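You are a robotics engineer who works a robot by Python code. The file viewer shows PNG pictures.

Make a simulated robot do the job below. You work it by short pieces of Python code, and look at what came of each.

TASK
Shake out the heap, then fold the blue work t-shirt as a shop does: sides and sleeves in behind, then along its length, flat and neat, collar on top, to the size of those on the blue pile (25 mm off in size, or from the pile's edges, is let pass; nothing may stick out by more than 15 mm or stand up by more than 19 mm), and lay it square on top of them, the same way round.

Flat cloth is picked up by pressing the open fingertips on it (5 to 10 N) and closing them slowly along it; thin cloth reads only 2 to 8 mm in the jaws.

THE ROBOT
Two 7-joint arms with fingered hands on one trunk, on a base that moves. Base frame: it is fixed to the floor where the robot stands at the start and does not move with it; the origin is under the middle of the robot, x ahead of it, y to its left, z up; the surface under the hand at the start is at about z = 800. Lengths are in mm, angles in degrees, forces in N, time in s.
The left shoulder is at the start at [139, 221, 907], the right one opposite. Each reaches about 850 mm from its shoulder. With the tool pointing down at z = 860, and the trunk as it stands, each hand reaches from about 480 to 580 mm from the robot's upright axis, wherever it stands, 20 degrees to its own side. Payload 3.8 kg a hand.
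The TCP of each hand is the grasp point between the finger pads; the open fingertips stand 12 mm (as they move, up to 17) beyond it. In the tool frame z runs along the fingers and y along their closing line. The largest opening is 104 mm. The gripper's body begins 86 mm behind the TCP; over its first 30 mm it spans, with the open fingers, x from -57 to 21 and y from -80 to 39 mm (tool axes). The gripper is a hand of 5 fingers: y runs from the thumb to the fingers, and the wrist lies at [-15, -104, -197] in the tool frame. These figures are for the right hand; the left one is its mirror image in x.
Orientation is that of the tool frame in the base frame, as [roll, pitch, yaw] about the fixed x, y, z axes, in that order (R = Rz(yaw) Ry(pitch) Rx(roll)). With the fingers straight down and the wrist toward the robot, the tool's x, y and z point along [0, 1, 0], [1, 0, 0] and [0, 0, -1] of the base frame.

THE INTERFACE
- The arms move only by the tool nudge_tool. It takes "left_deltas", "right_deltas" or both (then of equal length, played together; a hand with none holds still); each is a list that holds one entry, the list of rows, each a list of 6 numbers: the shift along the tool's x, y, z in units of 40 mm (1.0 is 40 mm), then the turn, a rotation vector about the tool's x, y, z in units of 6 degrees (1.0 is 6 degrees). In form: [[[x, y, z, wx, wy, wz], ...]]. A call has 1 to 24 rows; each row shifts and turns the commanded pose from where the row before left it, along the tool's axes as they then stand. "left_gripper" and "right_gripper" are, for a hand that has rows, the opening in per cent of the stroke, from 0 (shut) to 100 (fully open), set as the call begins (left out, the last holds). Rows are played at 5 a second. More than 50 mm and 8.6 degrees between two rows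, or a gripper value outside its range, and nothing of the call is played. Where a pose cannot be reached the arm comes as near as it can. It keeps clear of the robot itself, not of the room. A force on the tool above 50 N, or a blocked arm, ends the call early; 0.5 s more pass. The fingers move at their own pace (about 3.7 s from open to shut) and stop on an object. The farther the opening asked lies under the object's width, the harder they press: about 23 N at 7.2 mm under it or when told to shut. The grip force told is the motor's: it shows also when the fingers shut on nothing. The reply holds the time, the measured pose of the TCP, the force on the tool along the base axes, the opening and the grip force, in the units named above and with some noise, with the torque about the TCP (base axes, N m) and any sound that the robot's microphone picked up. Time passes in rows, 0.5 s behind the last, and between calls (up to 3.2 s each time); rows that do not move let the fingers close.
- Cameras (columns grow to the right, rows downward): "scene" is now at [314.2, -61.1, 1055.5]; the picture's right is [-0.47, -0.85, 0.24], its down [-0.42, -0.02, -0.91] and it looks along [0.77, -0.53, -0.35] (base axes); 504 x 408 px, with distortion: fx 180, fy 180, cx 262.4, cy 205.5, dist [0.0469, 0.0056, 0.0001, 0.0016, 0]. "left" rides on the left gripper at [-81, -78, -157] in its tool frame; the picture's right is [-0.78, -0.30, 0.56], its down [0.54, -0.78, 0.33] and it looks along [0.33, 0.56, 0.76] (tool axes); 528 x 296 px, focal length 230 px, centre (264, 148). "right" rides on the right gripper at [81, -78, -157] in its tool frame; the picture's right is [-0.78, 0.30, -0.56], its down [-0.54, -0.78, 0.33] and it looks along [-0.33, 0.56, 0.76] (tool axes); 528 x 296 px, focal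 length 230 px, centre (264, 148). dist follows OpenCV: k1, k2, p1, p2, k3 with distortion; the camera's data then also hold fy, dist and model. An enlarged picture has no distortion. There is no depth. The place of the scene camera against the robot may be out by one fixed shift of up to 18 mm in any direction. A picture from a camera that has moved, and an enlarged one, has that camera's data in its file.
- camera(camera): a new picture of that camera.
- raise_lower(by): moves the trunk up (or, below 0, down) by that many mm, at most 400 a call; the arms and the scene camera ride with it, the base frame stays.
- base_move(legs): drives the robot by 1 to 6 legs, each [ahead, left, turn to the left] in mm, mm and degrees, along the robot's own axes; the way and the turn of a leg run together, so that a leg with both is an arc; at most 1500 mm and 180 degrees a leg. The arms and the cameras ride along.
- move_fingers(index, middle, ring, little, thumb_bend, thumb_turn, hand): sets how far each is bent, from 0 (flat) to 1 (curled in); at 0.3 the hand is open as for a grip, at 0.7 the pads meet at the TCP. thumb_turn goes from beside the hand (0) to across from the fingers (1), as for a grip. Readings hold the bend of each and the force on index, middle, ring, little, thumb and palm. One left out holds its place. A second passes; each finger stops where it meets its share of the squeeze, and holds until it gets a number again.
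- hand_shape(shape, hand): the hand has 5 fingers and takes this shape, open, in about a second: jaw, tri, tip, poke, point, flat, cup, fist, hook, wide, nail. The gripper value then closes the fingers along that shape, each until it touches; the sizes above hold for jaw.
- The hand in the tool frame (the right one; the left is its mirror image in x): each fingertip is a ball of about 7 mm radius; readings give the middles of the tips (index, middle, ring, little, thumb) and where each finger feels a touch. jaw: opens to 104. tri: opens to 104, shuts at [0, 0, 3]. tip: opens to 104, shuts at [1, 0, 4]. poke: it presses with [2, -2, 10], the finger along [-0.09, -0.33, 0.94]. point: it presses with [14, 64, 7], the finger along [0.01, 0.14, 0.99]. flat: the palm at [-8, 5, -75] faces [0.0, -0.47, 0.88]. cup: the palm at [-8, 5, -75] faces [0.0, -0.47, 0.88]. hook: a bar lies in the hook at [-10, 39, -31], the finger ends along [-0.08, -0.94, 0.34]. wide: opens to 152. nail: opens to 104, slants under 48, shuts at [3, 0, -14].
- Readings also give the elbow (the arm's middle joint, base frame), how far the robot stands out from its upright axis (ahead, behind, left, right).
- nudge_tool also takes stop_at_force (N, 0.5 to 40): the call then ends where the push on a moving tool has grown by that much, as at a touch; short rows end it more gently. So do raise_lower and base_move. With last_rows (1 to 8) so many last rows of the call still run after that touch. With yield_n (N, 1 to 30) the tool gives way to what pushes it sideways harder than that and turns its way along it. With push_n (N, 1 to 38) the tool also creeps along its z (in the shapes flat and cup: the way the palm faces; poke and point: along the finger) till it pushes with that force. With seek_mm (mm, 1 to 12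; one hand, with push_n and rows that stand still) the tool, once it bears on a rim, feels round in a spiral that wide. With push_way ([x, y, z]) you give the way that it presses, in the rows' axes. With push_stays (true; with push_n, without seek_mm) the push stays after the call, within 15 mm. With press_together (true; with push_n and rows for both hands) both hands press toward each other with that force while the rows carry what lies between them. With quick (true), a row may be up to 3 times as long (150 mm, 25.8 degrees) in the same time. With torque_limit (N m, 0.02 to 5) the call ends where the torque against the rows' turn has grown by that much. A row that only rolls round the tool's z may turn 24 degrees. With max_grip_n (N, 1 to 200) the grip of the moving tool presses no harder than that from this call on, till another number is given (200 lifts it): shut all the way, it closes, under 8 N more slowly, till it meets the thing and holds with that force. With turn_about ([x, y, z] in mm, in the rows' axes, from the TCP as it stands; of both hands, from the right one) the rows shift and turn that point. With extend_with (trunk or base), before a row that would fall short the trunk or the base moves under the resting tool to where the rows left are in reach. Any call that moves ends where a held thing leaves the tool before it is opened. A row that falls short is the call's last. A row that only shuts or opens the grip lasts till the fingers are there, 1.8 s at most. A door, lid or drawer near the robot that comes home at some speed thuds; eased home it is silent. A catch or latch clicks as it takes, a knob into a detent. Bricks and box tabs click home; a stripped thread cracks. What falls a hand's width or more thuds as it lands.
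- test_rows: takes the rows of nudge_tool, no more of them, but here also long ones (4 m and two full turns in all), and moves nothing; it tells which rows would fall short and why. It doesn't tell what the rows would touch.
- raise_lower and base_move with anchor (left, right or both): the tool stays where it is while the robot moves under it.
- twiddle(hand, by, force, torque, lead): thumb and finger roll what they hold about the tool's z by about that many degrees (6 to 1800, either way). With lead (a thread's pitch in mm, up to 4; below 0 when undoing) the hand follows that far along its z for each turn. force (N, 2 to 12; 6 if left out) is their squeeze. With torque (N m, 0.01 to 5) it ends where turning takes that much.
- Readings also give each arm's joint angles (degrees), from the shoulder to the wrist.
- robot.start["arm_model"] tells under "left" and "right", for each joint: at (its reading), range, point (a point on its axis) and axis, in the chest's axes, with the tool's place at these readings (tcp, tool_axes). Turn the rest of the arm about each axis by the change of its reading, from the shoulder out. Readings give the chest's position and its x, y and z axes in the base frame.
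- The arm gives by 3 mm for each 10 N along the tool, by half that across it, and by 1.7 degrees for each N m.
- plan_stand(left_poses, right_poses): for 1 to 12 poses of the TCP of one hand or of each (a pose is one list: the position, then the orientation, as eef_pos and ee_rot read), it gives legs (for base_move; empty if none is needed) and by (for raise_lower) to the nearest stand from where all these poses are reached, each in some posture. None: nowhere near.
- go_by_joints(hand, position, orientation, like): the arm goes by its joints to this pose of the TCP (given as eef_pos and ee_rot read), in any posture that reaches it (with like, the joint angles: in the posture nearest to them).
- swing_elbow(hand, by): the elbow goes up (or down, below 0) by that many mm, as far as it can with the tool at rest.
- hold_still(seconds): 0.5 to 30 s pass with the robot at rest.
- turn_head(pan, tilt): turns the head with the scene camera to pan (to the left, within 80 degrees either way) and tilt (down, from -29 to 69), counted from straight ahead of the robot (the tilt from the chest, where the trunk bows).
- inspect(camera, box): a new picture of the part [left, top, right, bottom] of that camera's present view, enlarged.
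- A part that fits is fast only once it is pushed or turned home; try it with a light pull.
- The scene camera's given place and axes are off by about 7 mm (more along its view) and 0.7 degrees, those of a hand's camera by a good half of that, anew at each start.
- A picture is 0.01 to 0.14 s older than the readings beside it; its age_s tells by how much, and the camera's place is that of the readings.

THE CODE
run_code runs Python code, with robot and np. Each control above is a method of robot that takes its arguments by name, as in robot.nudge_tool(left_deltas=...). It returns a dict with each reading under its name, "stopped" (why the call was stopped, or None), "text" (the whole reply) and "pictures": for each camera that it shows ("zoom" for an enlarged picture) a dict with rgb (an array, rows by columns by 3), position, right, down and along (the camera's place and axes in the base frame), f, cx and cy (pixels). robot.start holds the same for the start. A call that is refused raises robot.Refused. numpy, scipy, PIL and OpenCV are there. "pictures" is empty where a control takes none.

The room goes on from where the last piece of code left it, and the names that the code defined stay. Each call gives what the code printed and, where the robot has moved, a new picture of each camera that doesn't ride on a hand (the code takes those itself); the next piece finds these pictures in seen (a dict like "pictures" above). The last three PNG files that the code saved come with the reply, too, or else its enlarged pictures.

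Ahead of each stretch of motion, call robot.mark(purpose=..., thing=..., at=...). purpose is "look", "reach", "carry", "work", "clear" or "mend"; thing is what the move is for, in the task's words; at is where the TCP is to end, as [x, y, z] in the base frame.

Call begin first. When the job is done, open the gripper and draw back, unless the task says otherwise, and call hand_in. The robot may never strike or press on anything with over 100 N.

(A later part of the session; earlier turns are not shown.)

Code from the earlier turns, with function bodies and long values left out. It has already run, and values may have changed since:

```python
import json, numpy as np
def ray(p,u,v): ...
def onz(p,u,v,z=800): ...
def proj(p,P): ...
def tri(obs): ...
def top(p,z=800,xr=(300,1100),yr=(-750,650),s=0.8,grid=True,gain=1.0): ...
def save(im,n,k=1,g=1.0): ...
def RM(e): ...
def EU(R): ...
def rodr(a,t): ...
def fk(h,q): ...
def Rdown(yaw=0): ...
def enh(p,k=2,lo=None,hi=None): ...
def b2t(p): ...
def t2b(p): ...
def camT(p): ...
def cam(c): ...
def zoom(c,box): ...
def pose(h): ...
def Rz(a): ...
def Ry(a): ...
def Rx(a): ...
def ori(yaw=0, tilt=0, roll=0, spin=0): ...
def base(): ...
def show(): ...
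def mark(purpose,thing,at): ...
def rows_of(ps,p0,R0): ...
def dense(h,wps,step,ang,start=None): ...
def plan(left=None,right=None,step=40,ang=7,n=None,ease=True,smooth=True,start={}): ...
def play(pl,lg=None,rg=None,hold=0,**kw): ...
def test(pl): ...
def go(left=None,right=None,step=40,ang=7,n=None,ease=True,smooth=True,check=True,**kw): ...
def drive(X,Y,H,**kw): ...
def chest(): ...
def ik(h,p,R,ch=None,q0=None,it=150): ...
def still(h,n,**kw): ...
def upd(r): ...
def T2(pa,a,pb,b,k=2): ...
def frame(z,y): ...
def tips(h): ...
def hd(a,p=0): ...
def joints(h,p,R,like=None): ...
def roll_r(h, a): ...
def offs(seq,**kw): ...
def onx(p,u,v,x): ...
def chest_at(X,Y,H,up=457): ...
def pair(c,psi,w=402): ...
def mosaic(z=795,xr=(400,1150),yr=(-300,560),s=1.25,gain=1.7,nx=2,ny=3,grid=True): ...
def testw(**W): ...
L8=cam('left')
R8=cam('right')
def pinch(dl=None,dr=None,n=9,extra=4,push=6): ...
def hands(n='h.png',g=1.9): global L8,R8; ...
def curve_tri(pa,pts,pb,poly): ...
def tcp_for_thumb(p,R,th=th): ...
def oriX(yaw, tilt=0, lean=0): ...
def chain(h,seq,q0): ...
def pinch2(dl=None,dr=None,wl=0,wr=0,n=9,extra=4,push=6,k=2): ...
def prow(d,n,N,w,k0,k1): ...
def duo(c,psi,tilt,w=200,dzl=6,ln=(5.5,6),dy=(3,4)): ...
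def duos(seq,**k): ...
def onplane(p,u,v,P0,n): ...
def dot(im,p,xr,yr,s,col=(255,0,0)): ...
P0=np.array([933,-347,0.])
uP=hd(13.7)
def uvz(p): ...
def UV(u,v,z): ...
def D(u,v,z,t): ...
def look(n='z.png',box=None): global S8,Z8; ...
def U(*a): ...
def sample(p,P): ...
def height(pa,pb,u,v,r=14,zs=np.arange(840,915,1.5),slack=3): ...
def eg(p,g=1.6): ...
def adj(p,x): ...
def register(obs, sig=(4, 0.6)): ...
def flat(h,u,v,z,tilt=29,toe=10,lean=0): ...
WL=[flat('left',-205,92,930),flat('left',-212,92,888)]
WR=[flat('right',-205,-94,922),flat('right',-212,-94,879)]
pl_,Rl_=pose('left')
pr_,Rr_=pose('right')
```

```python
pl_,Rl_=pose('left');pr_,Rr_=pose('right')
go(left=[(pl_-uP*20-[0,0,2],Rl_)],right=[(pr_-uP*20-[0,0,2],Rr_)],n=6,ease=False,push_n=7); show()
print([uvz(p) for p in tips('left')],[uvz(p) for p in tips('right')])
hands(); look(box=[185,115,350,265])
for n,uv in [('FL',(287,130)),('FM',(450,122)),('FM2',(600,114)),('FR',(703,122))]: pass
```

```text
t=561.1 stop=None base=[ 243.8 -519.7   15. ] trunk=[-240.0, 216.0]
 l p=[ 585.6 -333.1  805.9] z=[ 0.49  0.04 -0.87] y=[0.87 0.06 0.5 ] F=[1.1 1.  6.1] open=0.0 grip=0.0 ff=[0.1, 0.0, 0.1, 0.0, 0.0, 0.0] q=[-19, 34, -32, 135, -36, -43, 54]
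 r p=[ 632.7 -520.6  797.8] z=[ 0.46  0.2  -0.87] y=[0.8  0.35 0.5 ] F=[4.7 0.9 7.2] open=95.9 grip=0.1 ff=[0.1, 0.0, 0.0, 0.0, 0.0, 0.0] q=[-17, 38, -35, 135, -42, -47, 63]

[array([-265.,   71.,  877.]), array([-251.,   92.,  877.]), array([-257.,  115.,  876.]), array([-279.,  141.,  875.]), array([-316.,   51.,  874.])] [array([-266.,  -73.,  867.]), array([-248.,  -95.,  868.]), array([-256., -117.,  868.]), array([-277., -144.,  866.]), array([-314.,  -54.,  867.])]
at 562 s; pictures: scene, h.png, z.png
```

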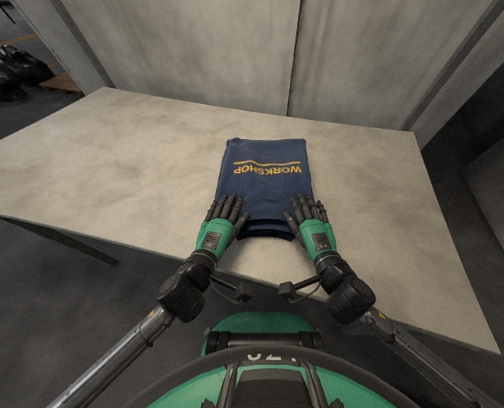

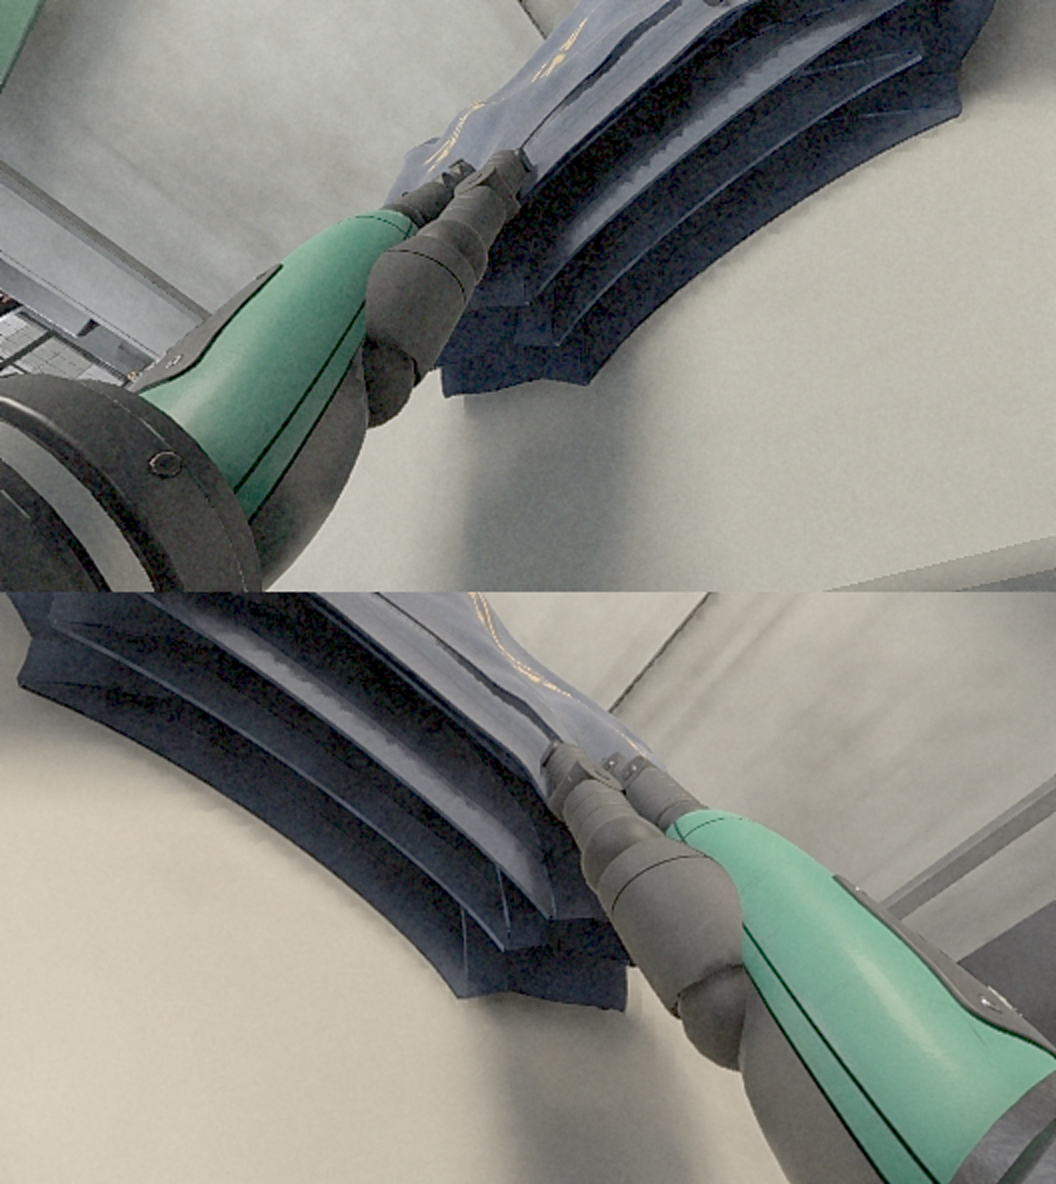

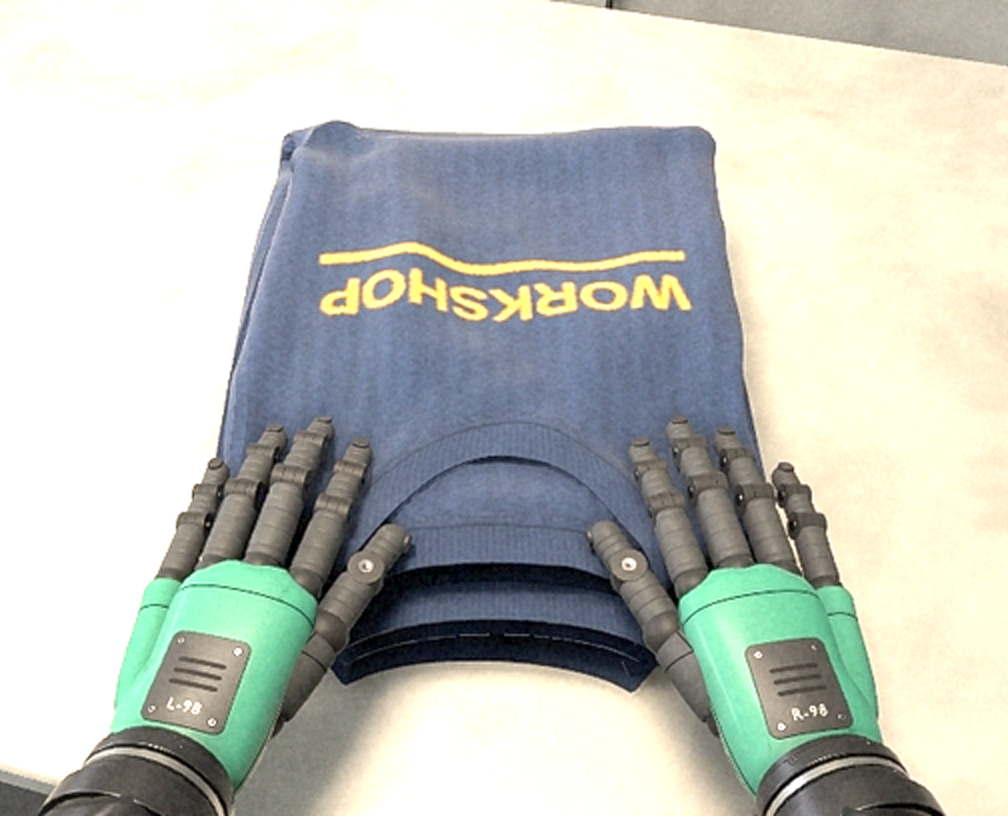

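```python
a=[uvz(onz(Z8,u/2,v/2,792)) for u,v in [(343,686),(632,693)]];b0=[uvz(onz(Z8,u/2,v/2,792)) for u,v in [(345,669),(632,677)]]
print('pile bottom collar now',a,'before',b0)
print('pile top neck',uvz(onz(Z8,490/2,620/2,835)),'mine',[uvz(onz(Z8,490/2,563/2,z)) for z in (862,868,874)])
print('neck by cams',U(L8,(640,50),R8,(400,45)))
for n,uv in [('FL',(285,140)),('FM',(450,133)),('FM2',(600,126)),('FR',(712,133))]:
    print(n,[uvz(onz(Z8,uv[0]/2,uv[1]/2,z)).tolist() for z in (868,875,882)])
ZL=zoom('left',[230,0,400,130]);ZR=zoom('right',[130,0,300,130]);save(np.vstack([eg(ZL,1.5),eg(ZR,1.5)]),'h.png')
```

```text
pile bottom collar now [array([-358.,   71.,  792.]), array([-359.,  -77.,  792.])] before [array([-349.,   71.,  792.]), array([-350.,  -77.,  792.])]
pile top neck [-341.   -3.  835.] mine [array([-325.,   -3.,  862.]), array([-329.,   -3.,  868.]), array([-332.,   -3.,  874.])]
neck by cams (array([-362.,    1.,  878.]), 4.5)
FL [[-12.0, 136.0, 868.0], [-21.0, 134.0, 875.0], [-31.0, 131.0, 882.0]]
FM [[-2.0, 29.0, 868.0], [-11.0, 28.0, 875.0], [-21.0, 28.0, 882.0]]
FM2 [[8.0, -70.0, 868.0], [-2.0, -69.0, 875.0], [-12.0, -68.0, 882.0]]
FR [[3.0, -143.0, 868.0], [-7.0, -141.0, 875.0], [-17.0, -138.0, 882.0]]
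at 564 s; pictures: h.png
```

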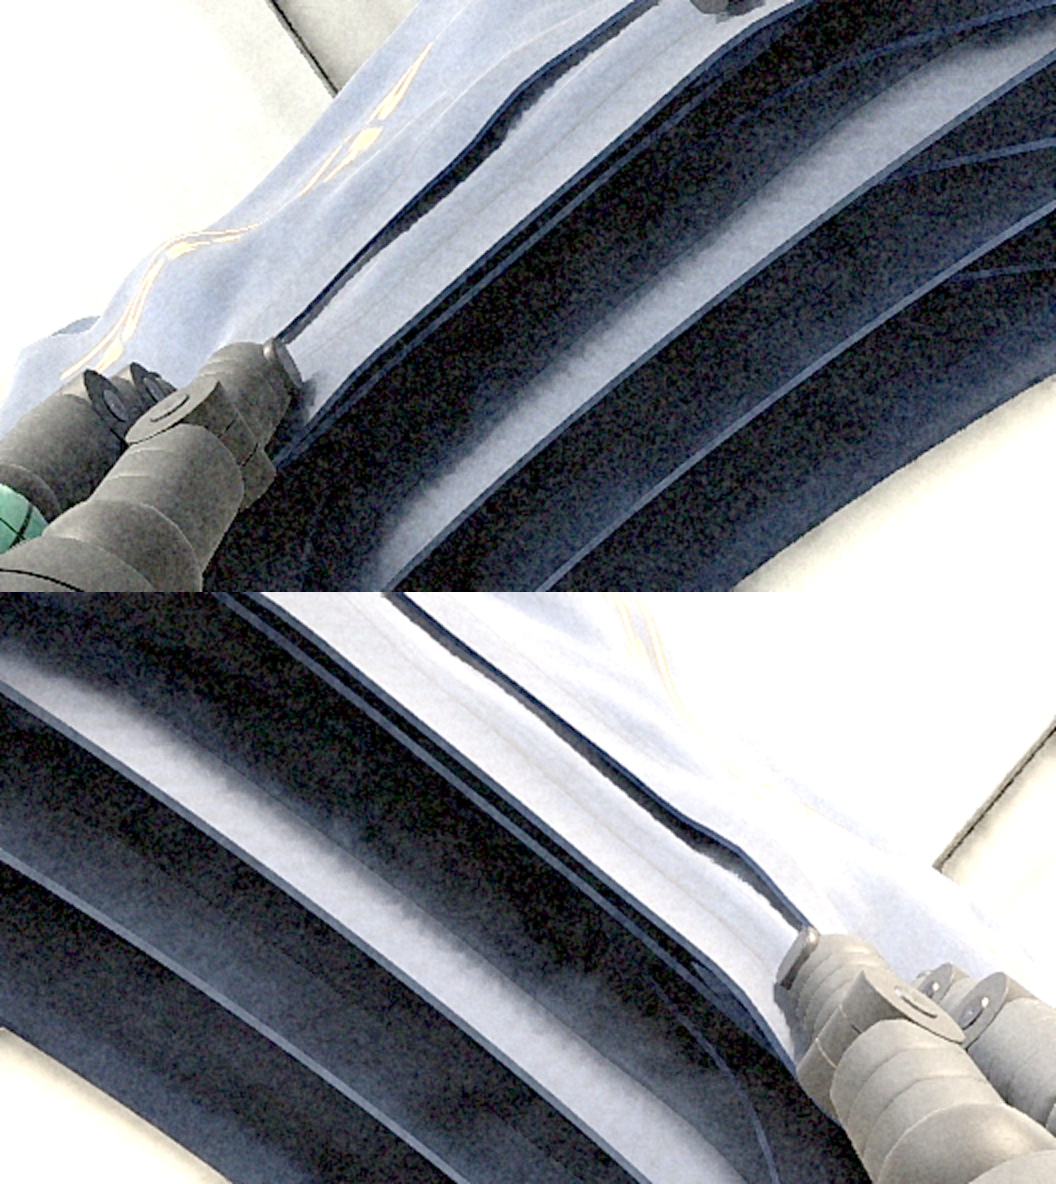

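```python
P0=P0-uP*9
tl=uvz(tips('left')[1]);tr=uvz(tips('right')[1]);print(tl,tr)
go(left=[flat('left',tl[0]+1,tl[1],tl[2]+1,tilt=20)],right=[flat('right',tr[0]+1,tr[1],tr[2]+1,tilt=20)],n=3)
still(['left','right'],3,push_n=3); show()
look('z0.png',box=[185,115,350,265])
pl_,Rl_=pose('left');pr_,Rr_=pose('right')
go(left=[(pl_-uP*15,Rl_)],right=[(pr_-uP*12,Rr_)],n=6,ease=False,push_n=3); show()
hands(); look(box=[185,115,350,265])
```

```text
[-242.   92.  877.] [-239.  -95.  868.]
t=565.9 stop=None base=[ 243.8 -519.7   15. ] trunk=[-240.0, 216.0]
 l p=[ 575.  -333.5  822.6] z=[ 0.34  0.02 -0.94] y=[0.94 0.06 0.34] F=[-0.8 -0.4  2.1] open=0.0 grip=0.0 ff=[0.2, 0.1, 0.1, 0.0, 0.1, 0.1] q=[-12, 36, -32, 141, -18, -59, 44]
 r p=[ 624. -525.  814.] z=[ 0.31  0.14 -0.94] y=[0.86 0.38 0.34] F=[-0.2  0.3  2.4] open=95.9 grip=0.0 ff=[0.0, 0.0, 0.0, 0.0, 0.0, 0.0] q=[-11, 40, -35, 141, -22, -60, 51]

t=567.9 stop=None base=[ 243.8 -519.7   15. ] trunk=[-240.0, 216.0]
 l p=[ 561.3 -336.7  822.4] z=[ 0.33  0.02 -0.94] y=[0.94 0.06 0.33] F=[0.8 0.1 2.4] open=0.0 grip=0.0 ff=[0.1, 0.0, 0.0, 0.0, 0.0, 0.0] q=[-15, 37, -32, 143, -21, -59, 44]
 r p=[ 613.  -527.7  814. ] z=[ 0.31  0.13 -0.94] y=[0.86 0.38 0.34] F=[2.1 0.3 2. ] open=0.0 grip=0.1 ff=[0.0, 0.0, 0.0, 0.0, 0.0, 0.1] q=[-13, 40, -36, 142, -24, -60, 52]
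at 569 s; pictures: scene, z0.png, h.png, z.png
```

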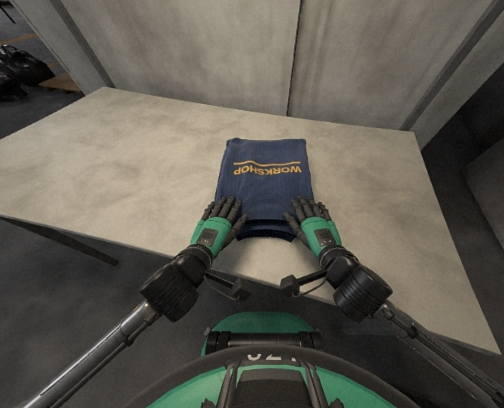

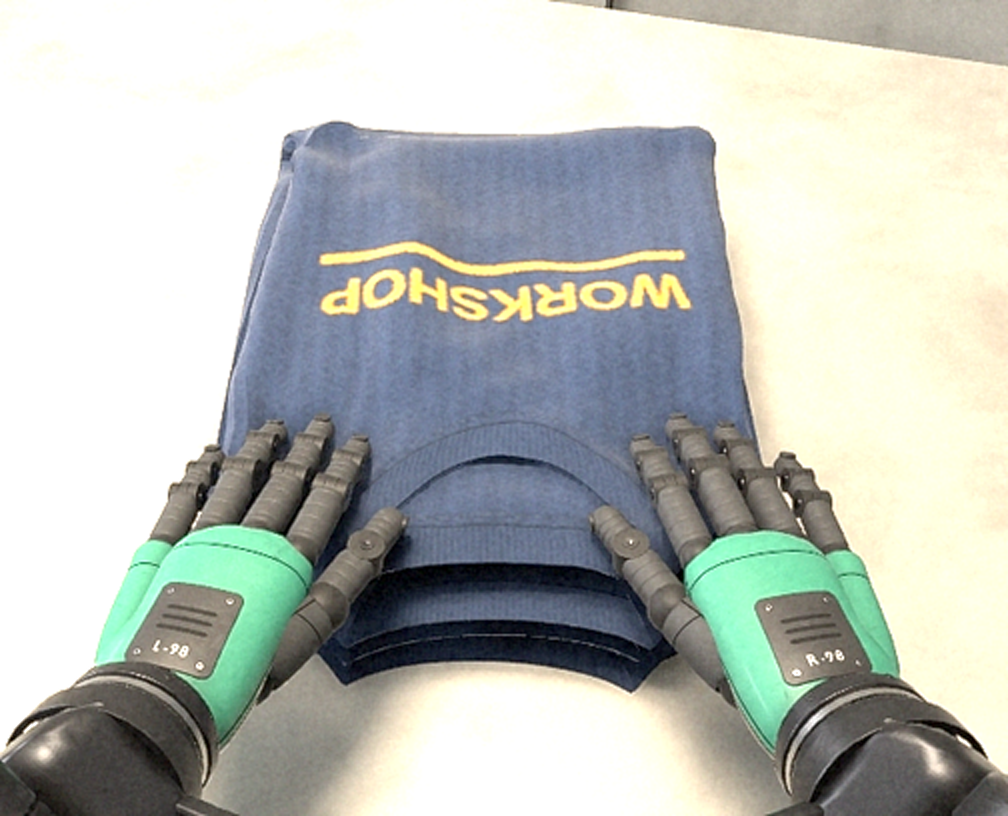

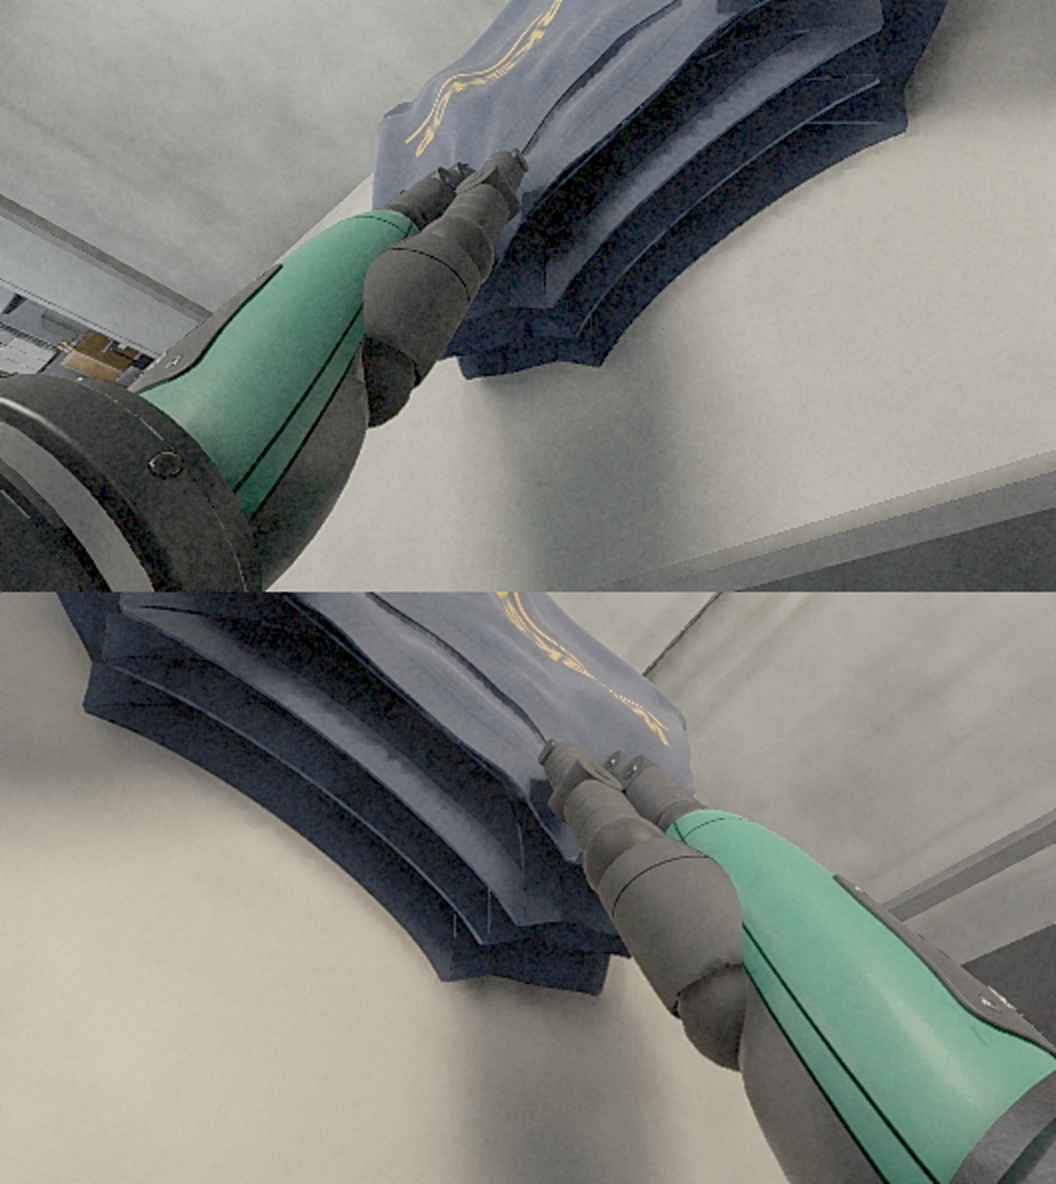

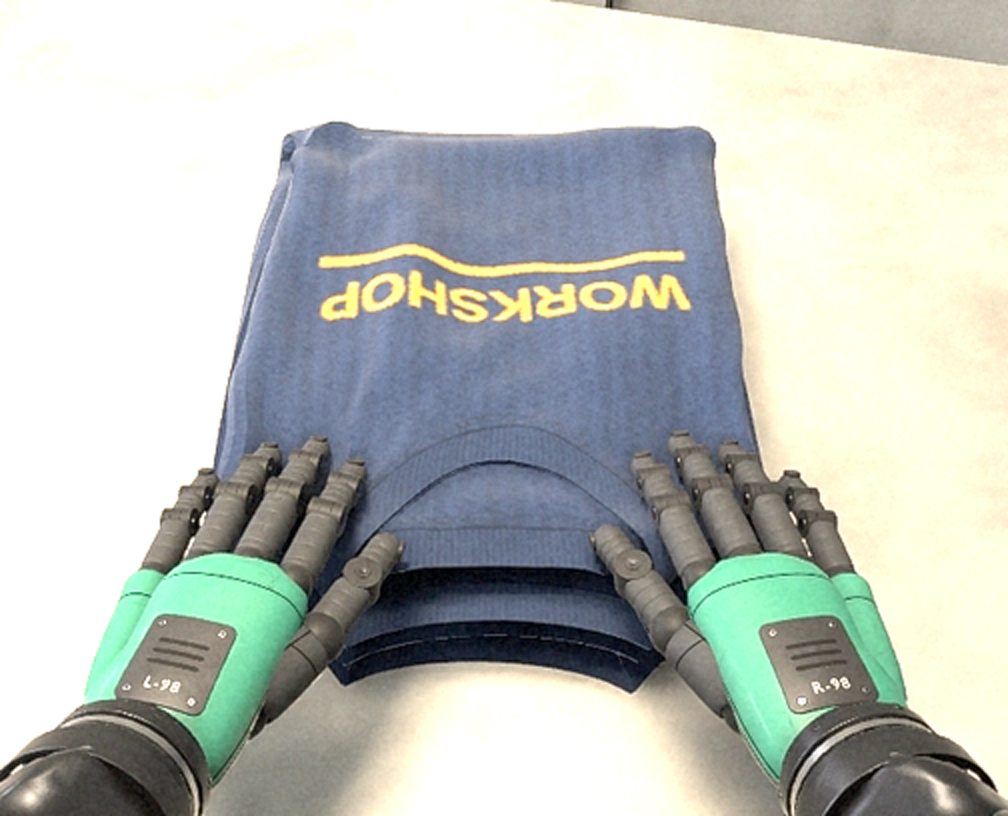

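```python
mark('work','folded t-shirt, pressing flat',UV(-200,-115,800))
tl=uvz(tips('left')[1]);tr=uvz(tips('right')[1])
WL=[flat('left',tl[0]+8,tl[1],tl[2]+22,tilt=21),flat('left',-170,70,922,tilt=25),flat('left',-112,56,918,tilt=28)]
WR=[flat('right',tr[0]+8,tr[1],tr[2]+22,tilt=21),flat('right',-170,-98,918,tilt=25),flat('right',-112,-100,912,tilt=28)]
go(left=WL,right=WR,step=26)
hands(); look('z0.png',box=[185,115,350,265])
go(left=[flat('left',-112,56,882,tilt=28)],right=[flat('right',-112,-100,873,tilt=28)],step=14)
still(['left','right'],9,push_n=12); show()
print([uvz(p) for p in tips('left')],[uvz(p) for p in tips('right')])
look(box=[185,115,350,265])
```

```text
Traceback (most recent call last):
  File "code189", line 5, in <module>
    go(left=WL,right=WR,step=26)
    ~~^^^^^^^^^^^^^^^^^^^^^^^^^^
  File "code8", line 92, in go
    if 'every row is in reach' not in t or 'fall short' in t: raise Exception(t)
                                                              ^^^^^^^^^^^^^^^^^^
Exception: left hand would fall short: row 1 (row 1: joint 4 at its end (1 is at the shoulder); short by 4.0 mm and 0.0 degrees; another posture of the arm reaches the last pose; with extend_with the robot looks for a place from which the rows are in reach)
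at 570 s; pictures: scene
```

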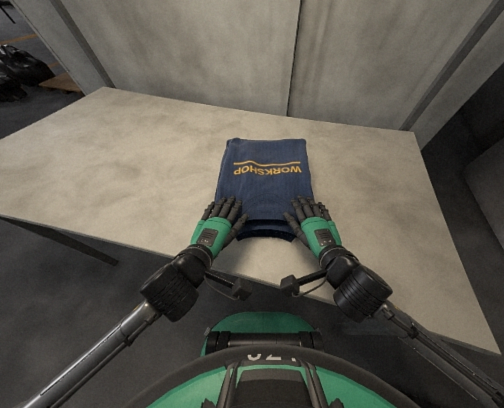

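```python
upd(robot.raise_lower(by=45))
WL=[flat('left',-180,72,926,tilt=24),flat('left',-112,56,918,tilt=28)]
WR=[flat('right',-180,-98,918,tilt=24),flat('right',-112,-100,912,tilt=28)]
go(left=WL,right=WR,step=30)
hands(); look('z0.png',box=[185,125,350,275])
go(left=[flat('left',-112,56,882,tilt=28)],right=[flat('right',-112,-100,873,tilt=28)],step=14)
still(['left','right'],9,push_n=12); show()
print([uvz(p) for p in tips('left')],[uvz(p) for p in tips('right')])
look(box=[185,125,350,275])
```

```text
t=578.1 stop=None base=[ 243.8 -519.7   15. ] trunk=[-285.0, 171.0]
 l p=[ 719.  -337.8  809.8] z=[ 0.48  0.03 -0.88] y=[0.88 0.06 0.48] F=[ 0.6  1.5 11.8] open=95.9 grip=0.0 ff=[0.0, 0.0, 0.1, 0.1, 0.0, 0.1] q=[1, 12, -28, 106, -20, -36, 33]
 r p=[ 757.2 -496.6  801.8] z=[ 0.43  0.19 -0.88] y=[0.81 0.35 0.48] F=[-0.4 -0.  11.4] open=95.9 grip=0.0 ff=[0.0, 0.0, 0.1, 0.0, 0.0, 0.0] q=[-3, 15, -22, 108, -17, -34, 31]

[array([-128.,   35.,  878.]), array([-112.,   57.,  878.]), array([-117.,   79.,  878.]), array([-139.,  104.,  877.]), array([-177.,   15.,  878.])] [array([-127.,  -80.,  875.]), array([-113., -100.,  869.]), array([-118., -124.,  869.]), array([-140., -151.,  869.]), array([-177.,  -59.,  871.])]
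at 578 s; pictures: scene, h.png, z0.png, z.png
```

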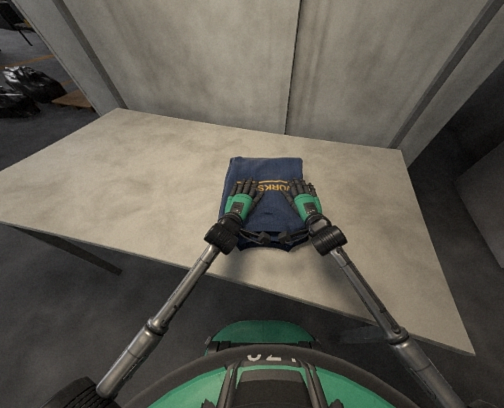

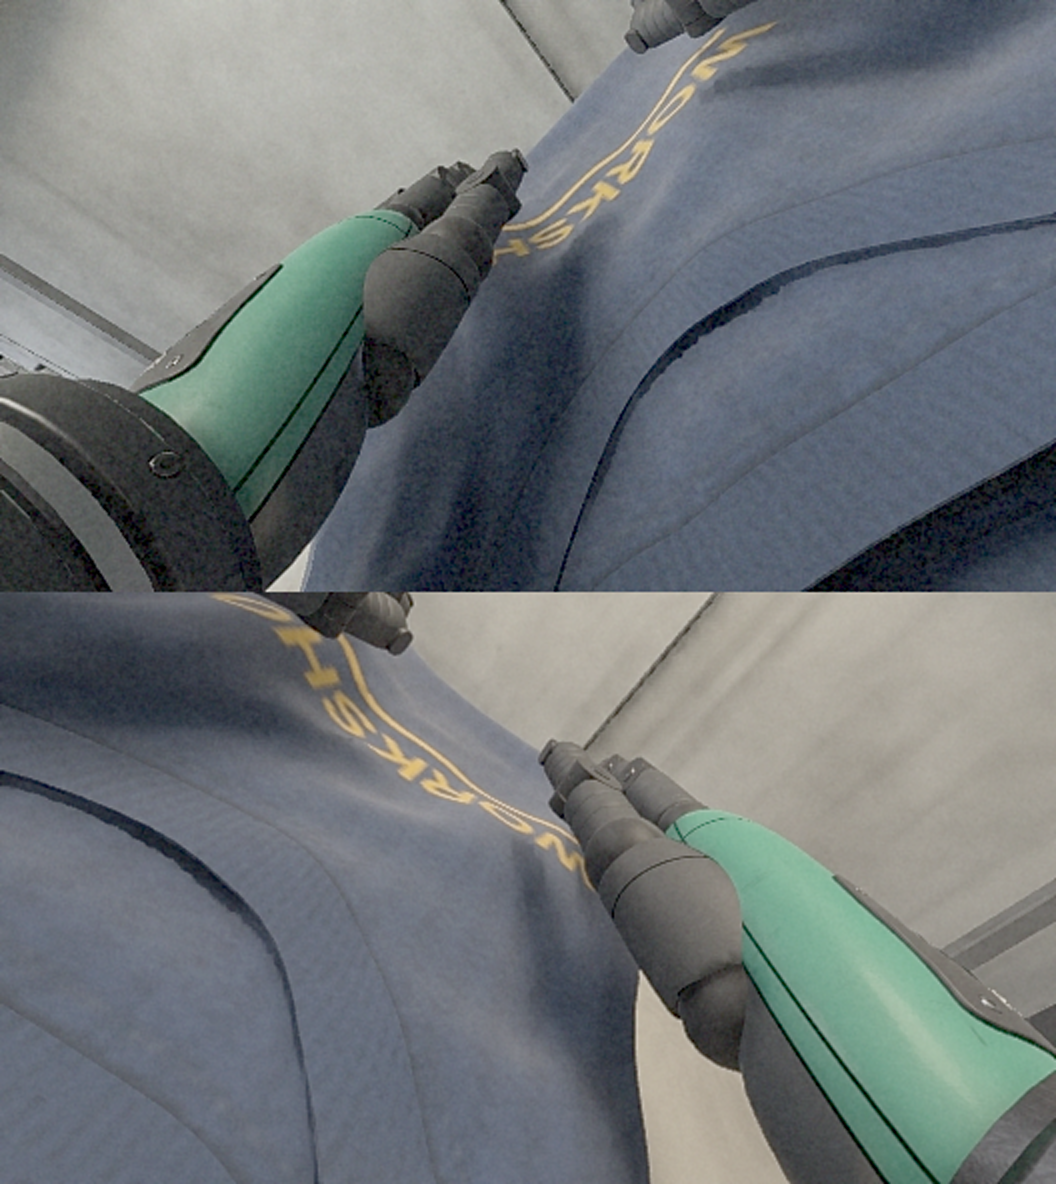

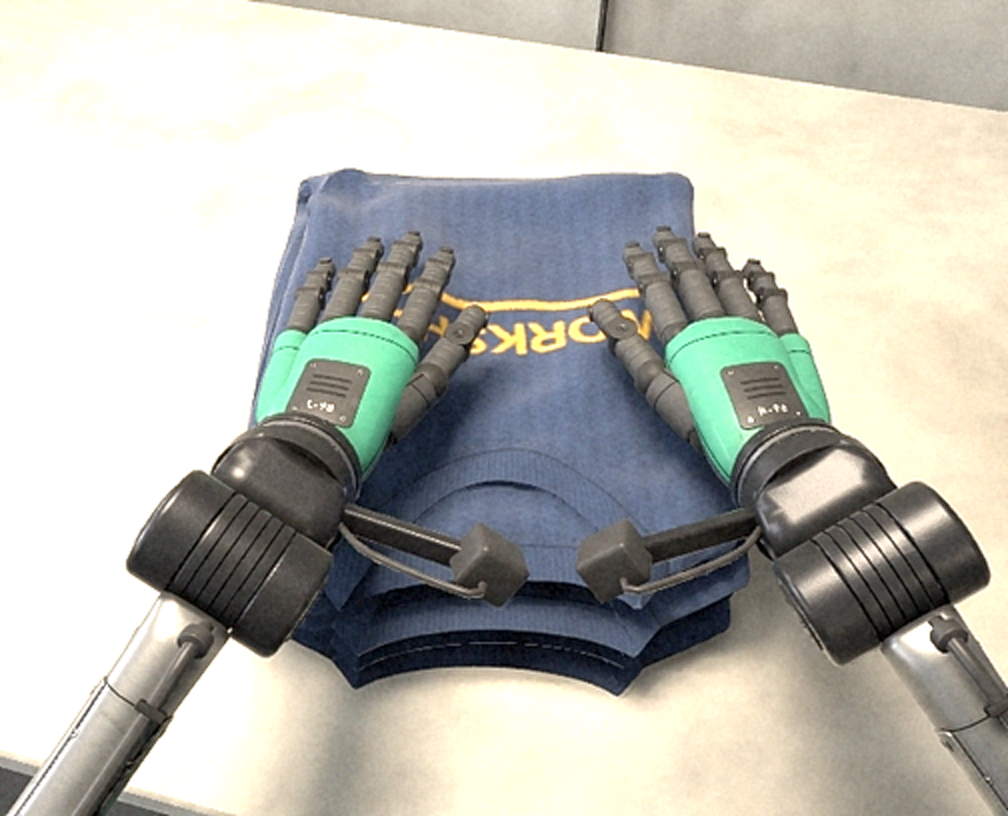

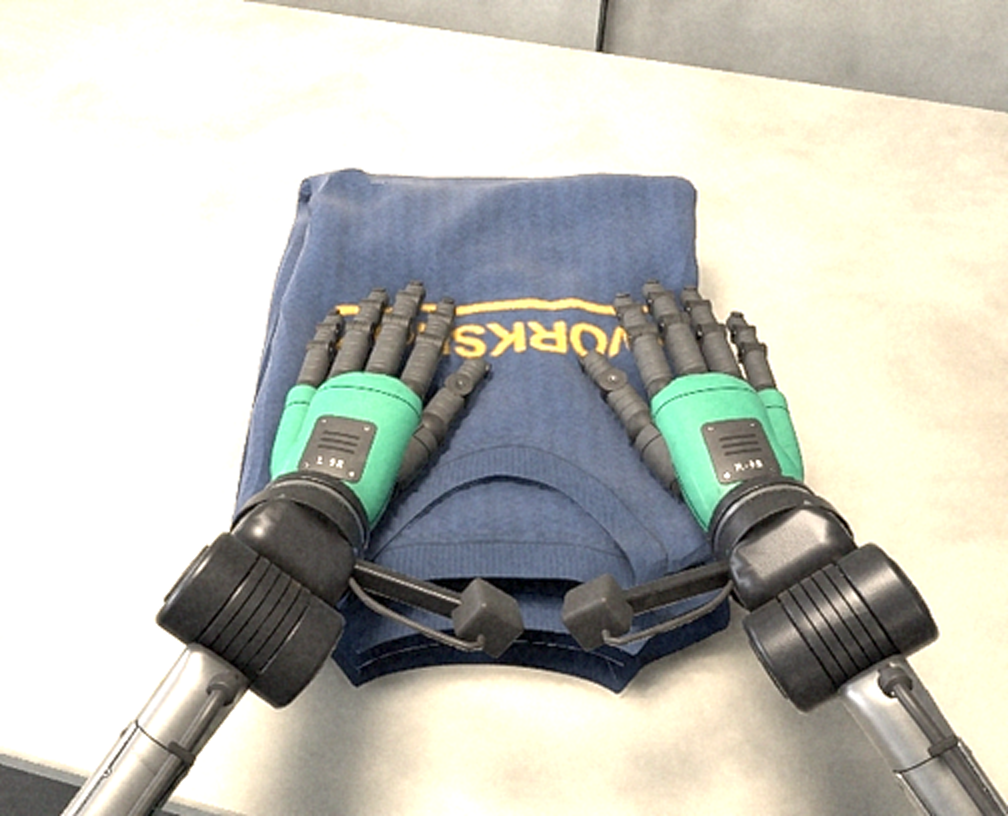

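```python
WL=[flat('left',-108,58,912,tilt=27),flat('left',-50,84,925,tilt=26),flat('left',-14,92,912,tilt=26),flat('left',-14,92,881,tilt=26)]
WR=[flat('right',-108,-100,905,tilt=27),flat('right',-50,-98,917,tilt=26),flat('right',-14,-97,905,tilt=26),flat('right',-14,-97,872,tilt=26)]
go(left=WL,right=WR,step=18)
still(['left','right'],8,push_n=12); show()
print([uvz(p) for p in tips('left')],[uvz(p) for p in tips('right')])
look('z0.png',box=[185,125,350,275])
mark('clear','folded t-shirt on the blue pile',UV(-250,-250,880))
WL=[flat('left',-16,94,925,tilt=25),flat('left',-90,170,965,tilt=22),flat('left',-150,235,965,tilt=20,toe=16)]
WR=[flat('right',-16,-99,917,tilt=25),flat('right',-90,-175,958,tilt=22),flat('right',-150,-240,957,tilt=20,toe=16)]
go(left=WL,right=WR,step=32); show()
hands(); look(box=[200,145,335,260])
```

```text
t=584.0 stop=None base=[ 243.8 -519.7   15. ] trunk=[-285.0, 171.0]
 l p=[ 803.8 -279.   811.3] z=[ 0.45  0.03 -0.89] y=[0.89 0.06 0.45] F=[ 1.  -0.6 11.9] open=95.9 grip=0.0 ff=[0.0, 0.0, 0.0, 0.0, 0.0, 0.1] q=[18, 12, -26, 88, -6, -34, 25]
 r p=[ 850.4 -471.2  800.7] z=[ 0.41  0.18 -0.89] y=[0.82 0.36 0.45] F=[ 0.8  0.9 12.4] open=0.0 grip=0.1 ff=[0.0, 0.0, 0.1, 0.1, 0.1, 0.0] q=[16, 12, -24, 89, -7, -34, 26]

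[array([-28.,  72., 877.]), array([-14.,  92., 876.]), array([-20., 115., 877.]), array([-42., 141., 879.]), array([-78.,  51., 879.])] [array([-28., -76., 867.]), array([-14., -97., 865.]), array([ -20., -119.,  866.]), array([ -41., -147.,  866.]), array([-77., -60., 869.])]
t=586.9 stop=None base=[ 243.8 -519.7   15. ] trunk=[-285.0, 171.0]
 l p=[ 630.8 -163.   907.6] z=[ 0.32 -0.01 -0.95] y=[ 0.95 -0.04  0.32] F=[-1.  -0.5  0.8] open=0.0 grip=0.0 ff=[0.0, 0.0, 0.1, 0.0, 0.0, 0.0] q=[-8, 47, 0, 127, 36, -48, 13]
 r p=[ 750.3 -653.8  899. ] z=[ 0.29  0.16 -0.94] y=[0.82 0.46 0.33] F=[ 0.4  0.  -0.5] open=0.0 grip=0.2 ff=[0.0, 0.0, 0.0, 0.0, 0.0, 0.0] q=[-15, 46, 4, 129, 33, -46, 15]
at 587 s; pictures: scene, z0.png, h.png, z.png
```

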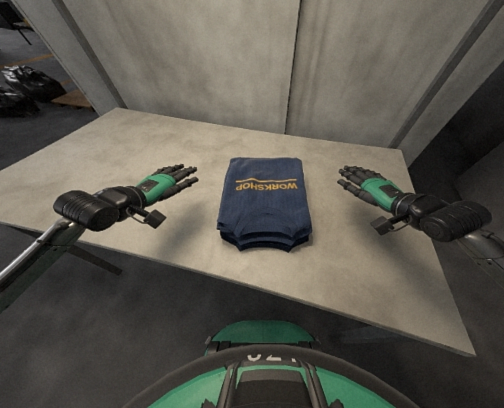

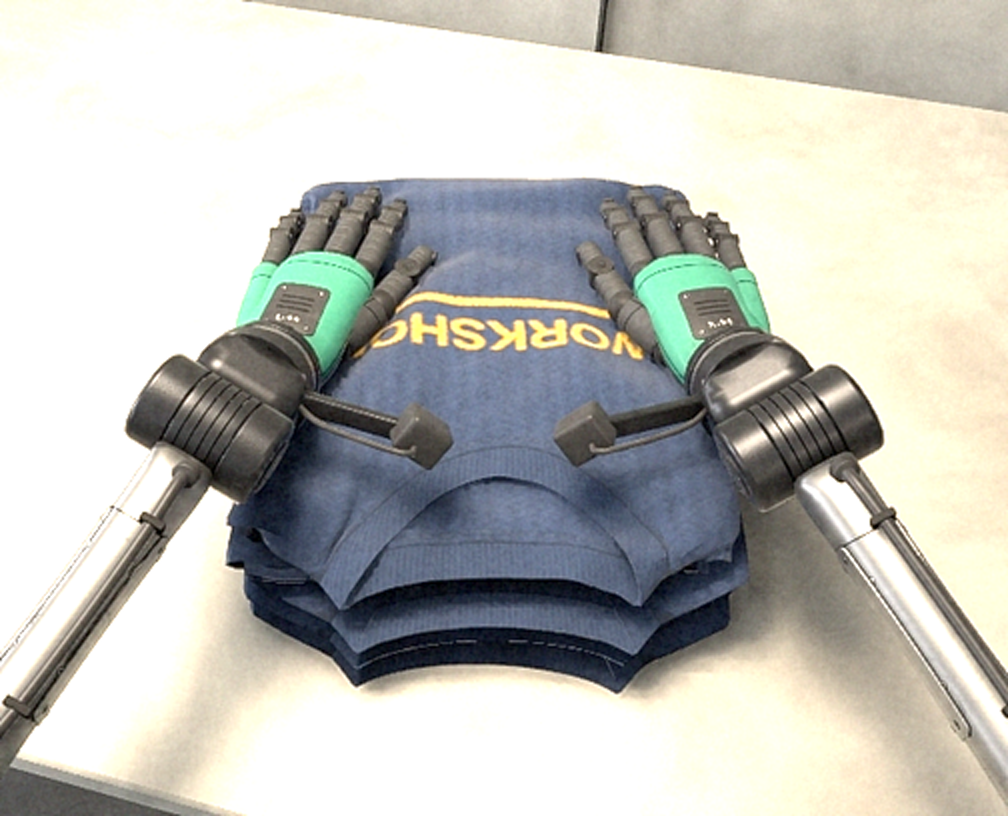

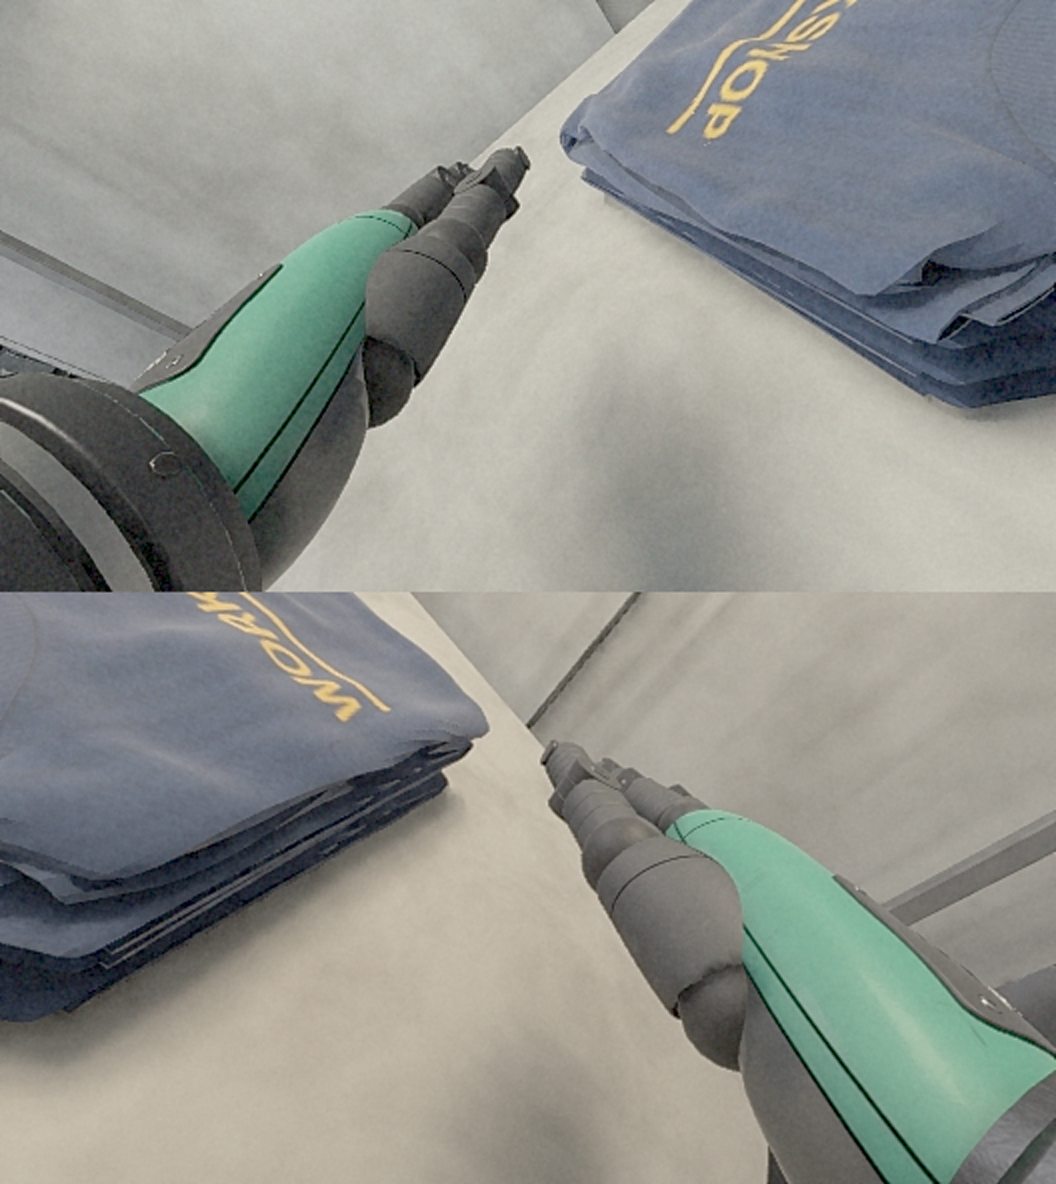

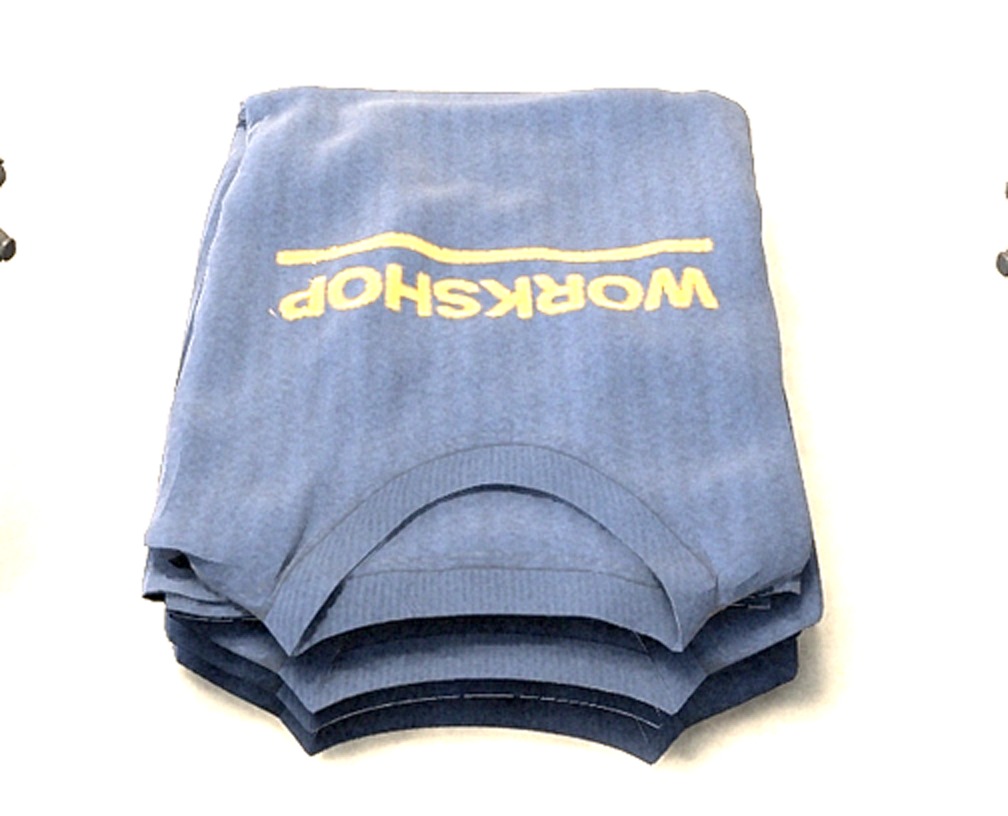

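```python
H2=Z8
ZL1=zoom('left',[270,0,430,125]); ZL2=zoom('left',[385,90,528,215]); ZR1=zoom('right',[90,0,255,125]); ZR2=zoom('right',[0,90,140,225])
save(np.vstack([eg(ZL1,1.2),eg(ZL2,1.2)]),'l.png'); save(np.vstack([eg(ZR1,1.4),eg(ZR2,1.4)]),'r.png')
ZH=zoom('scene',[226,152,308,200]); save(enh(ZH),'z.png')
```

```text
at 587 s; pictures: l.png, r.png, z.png
```

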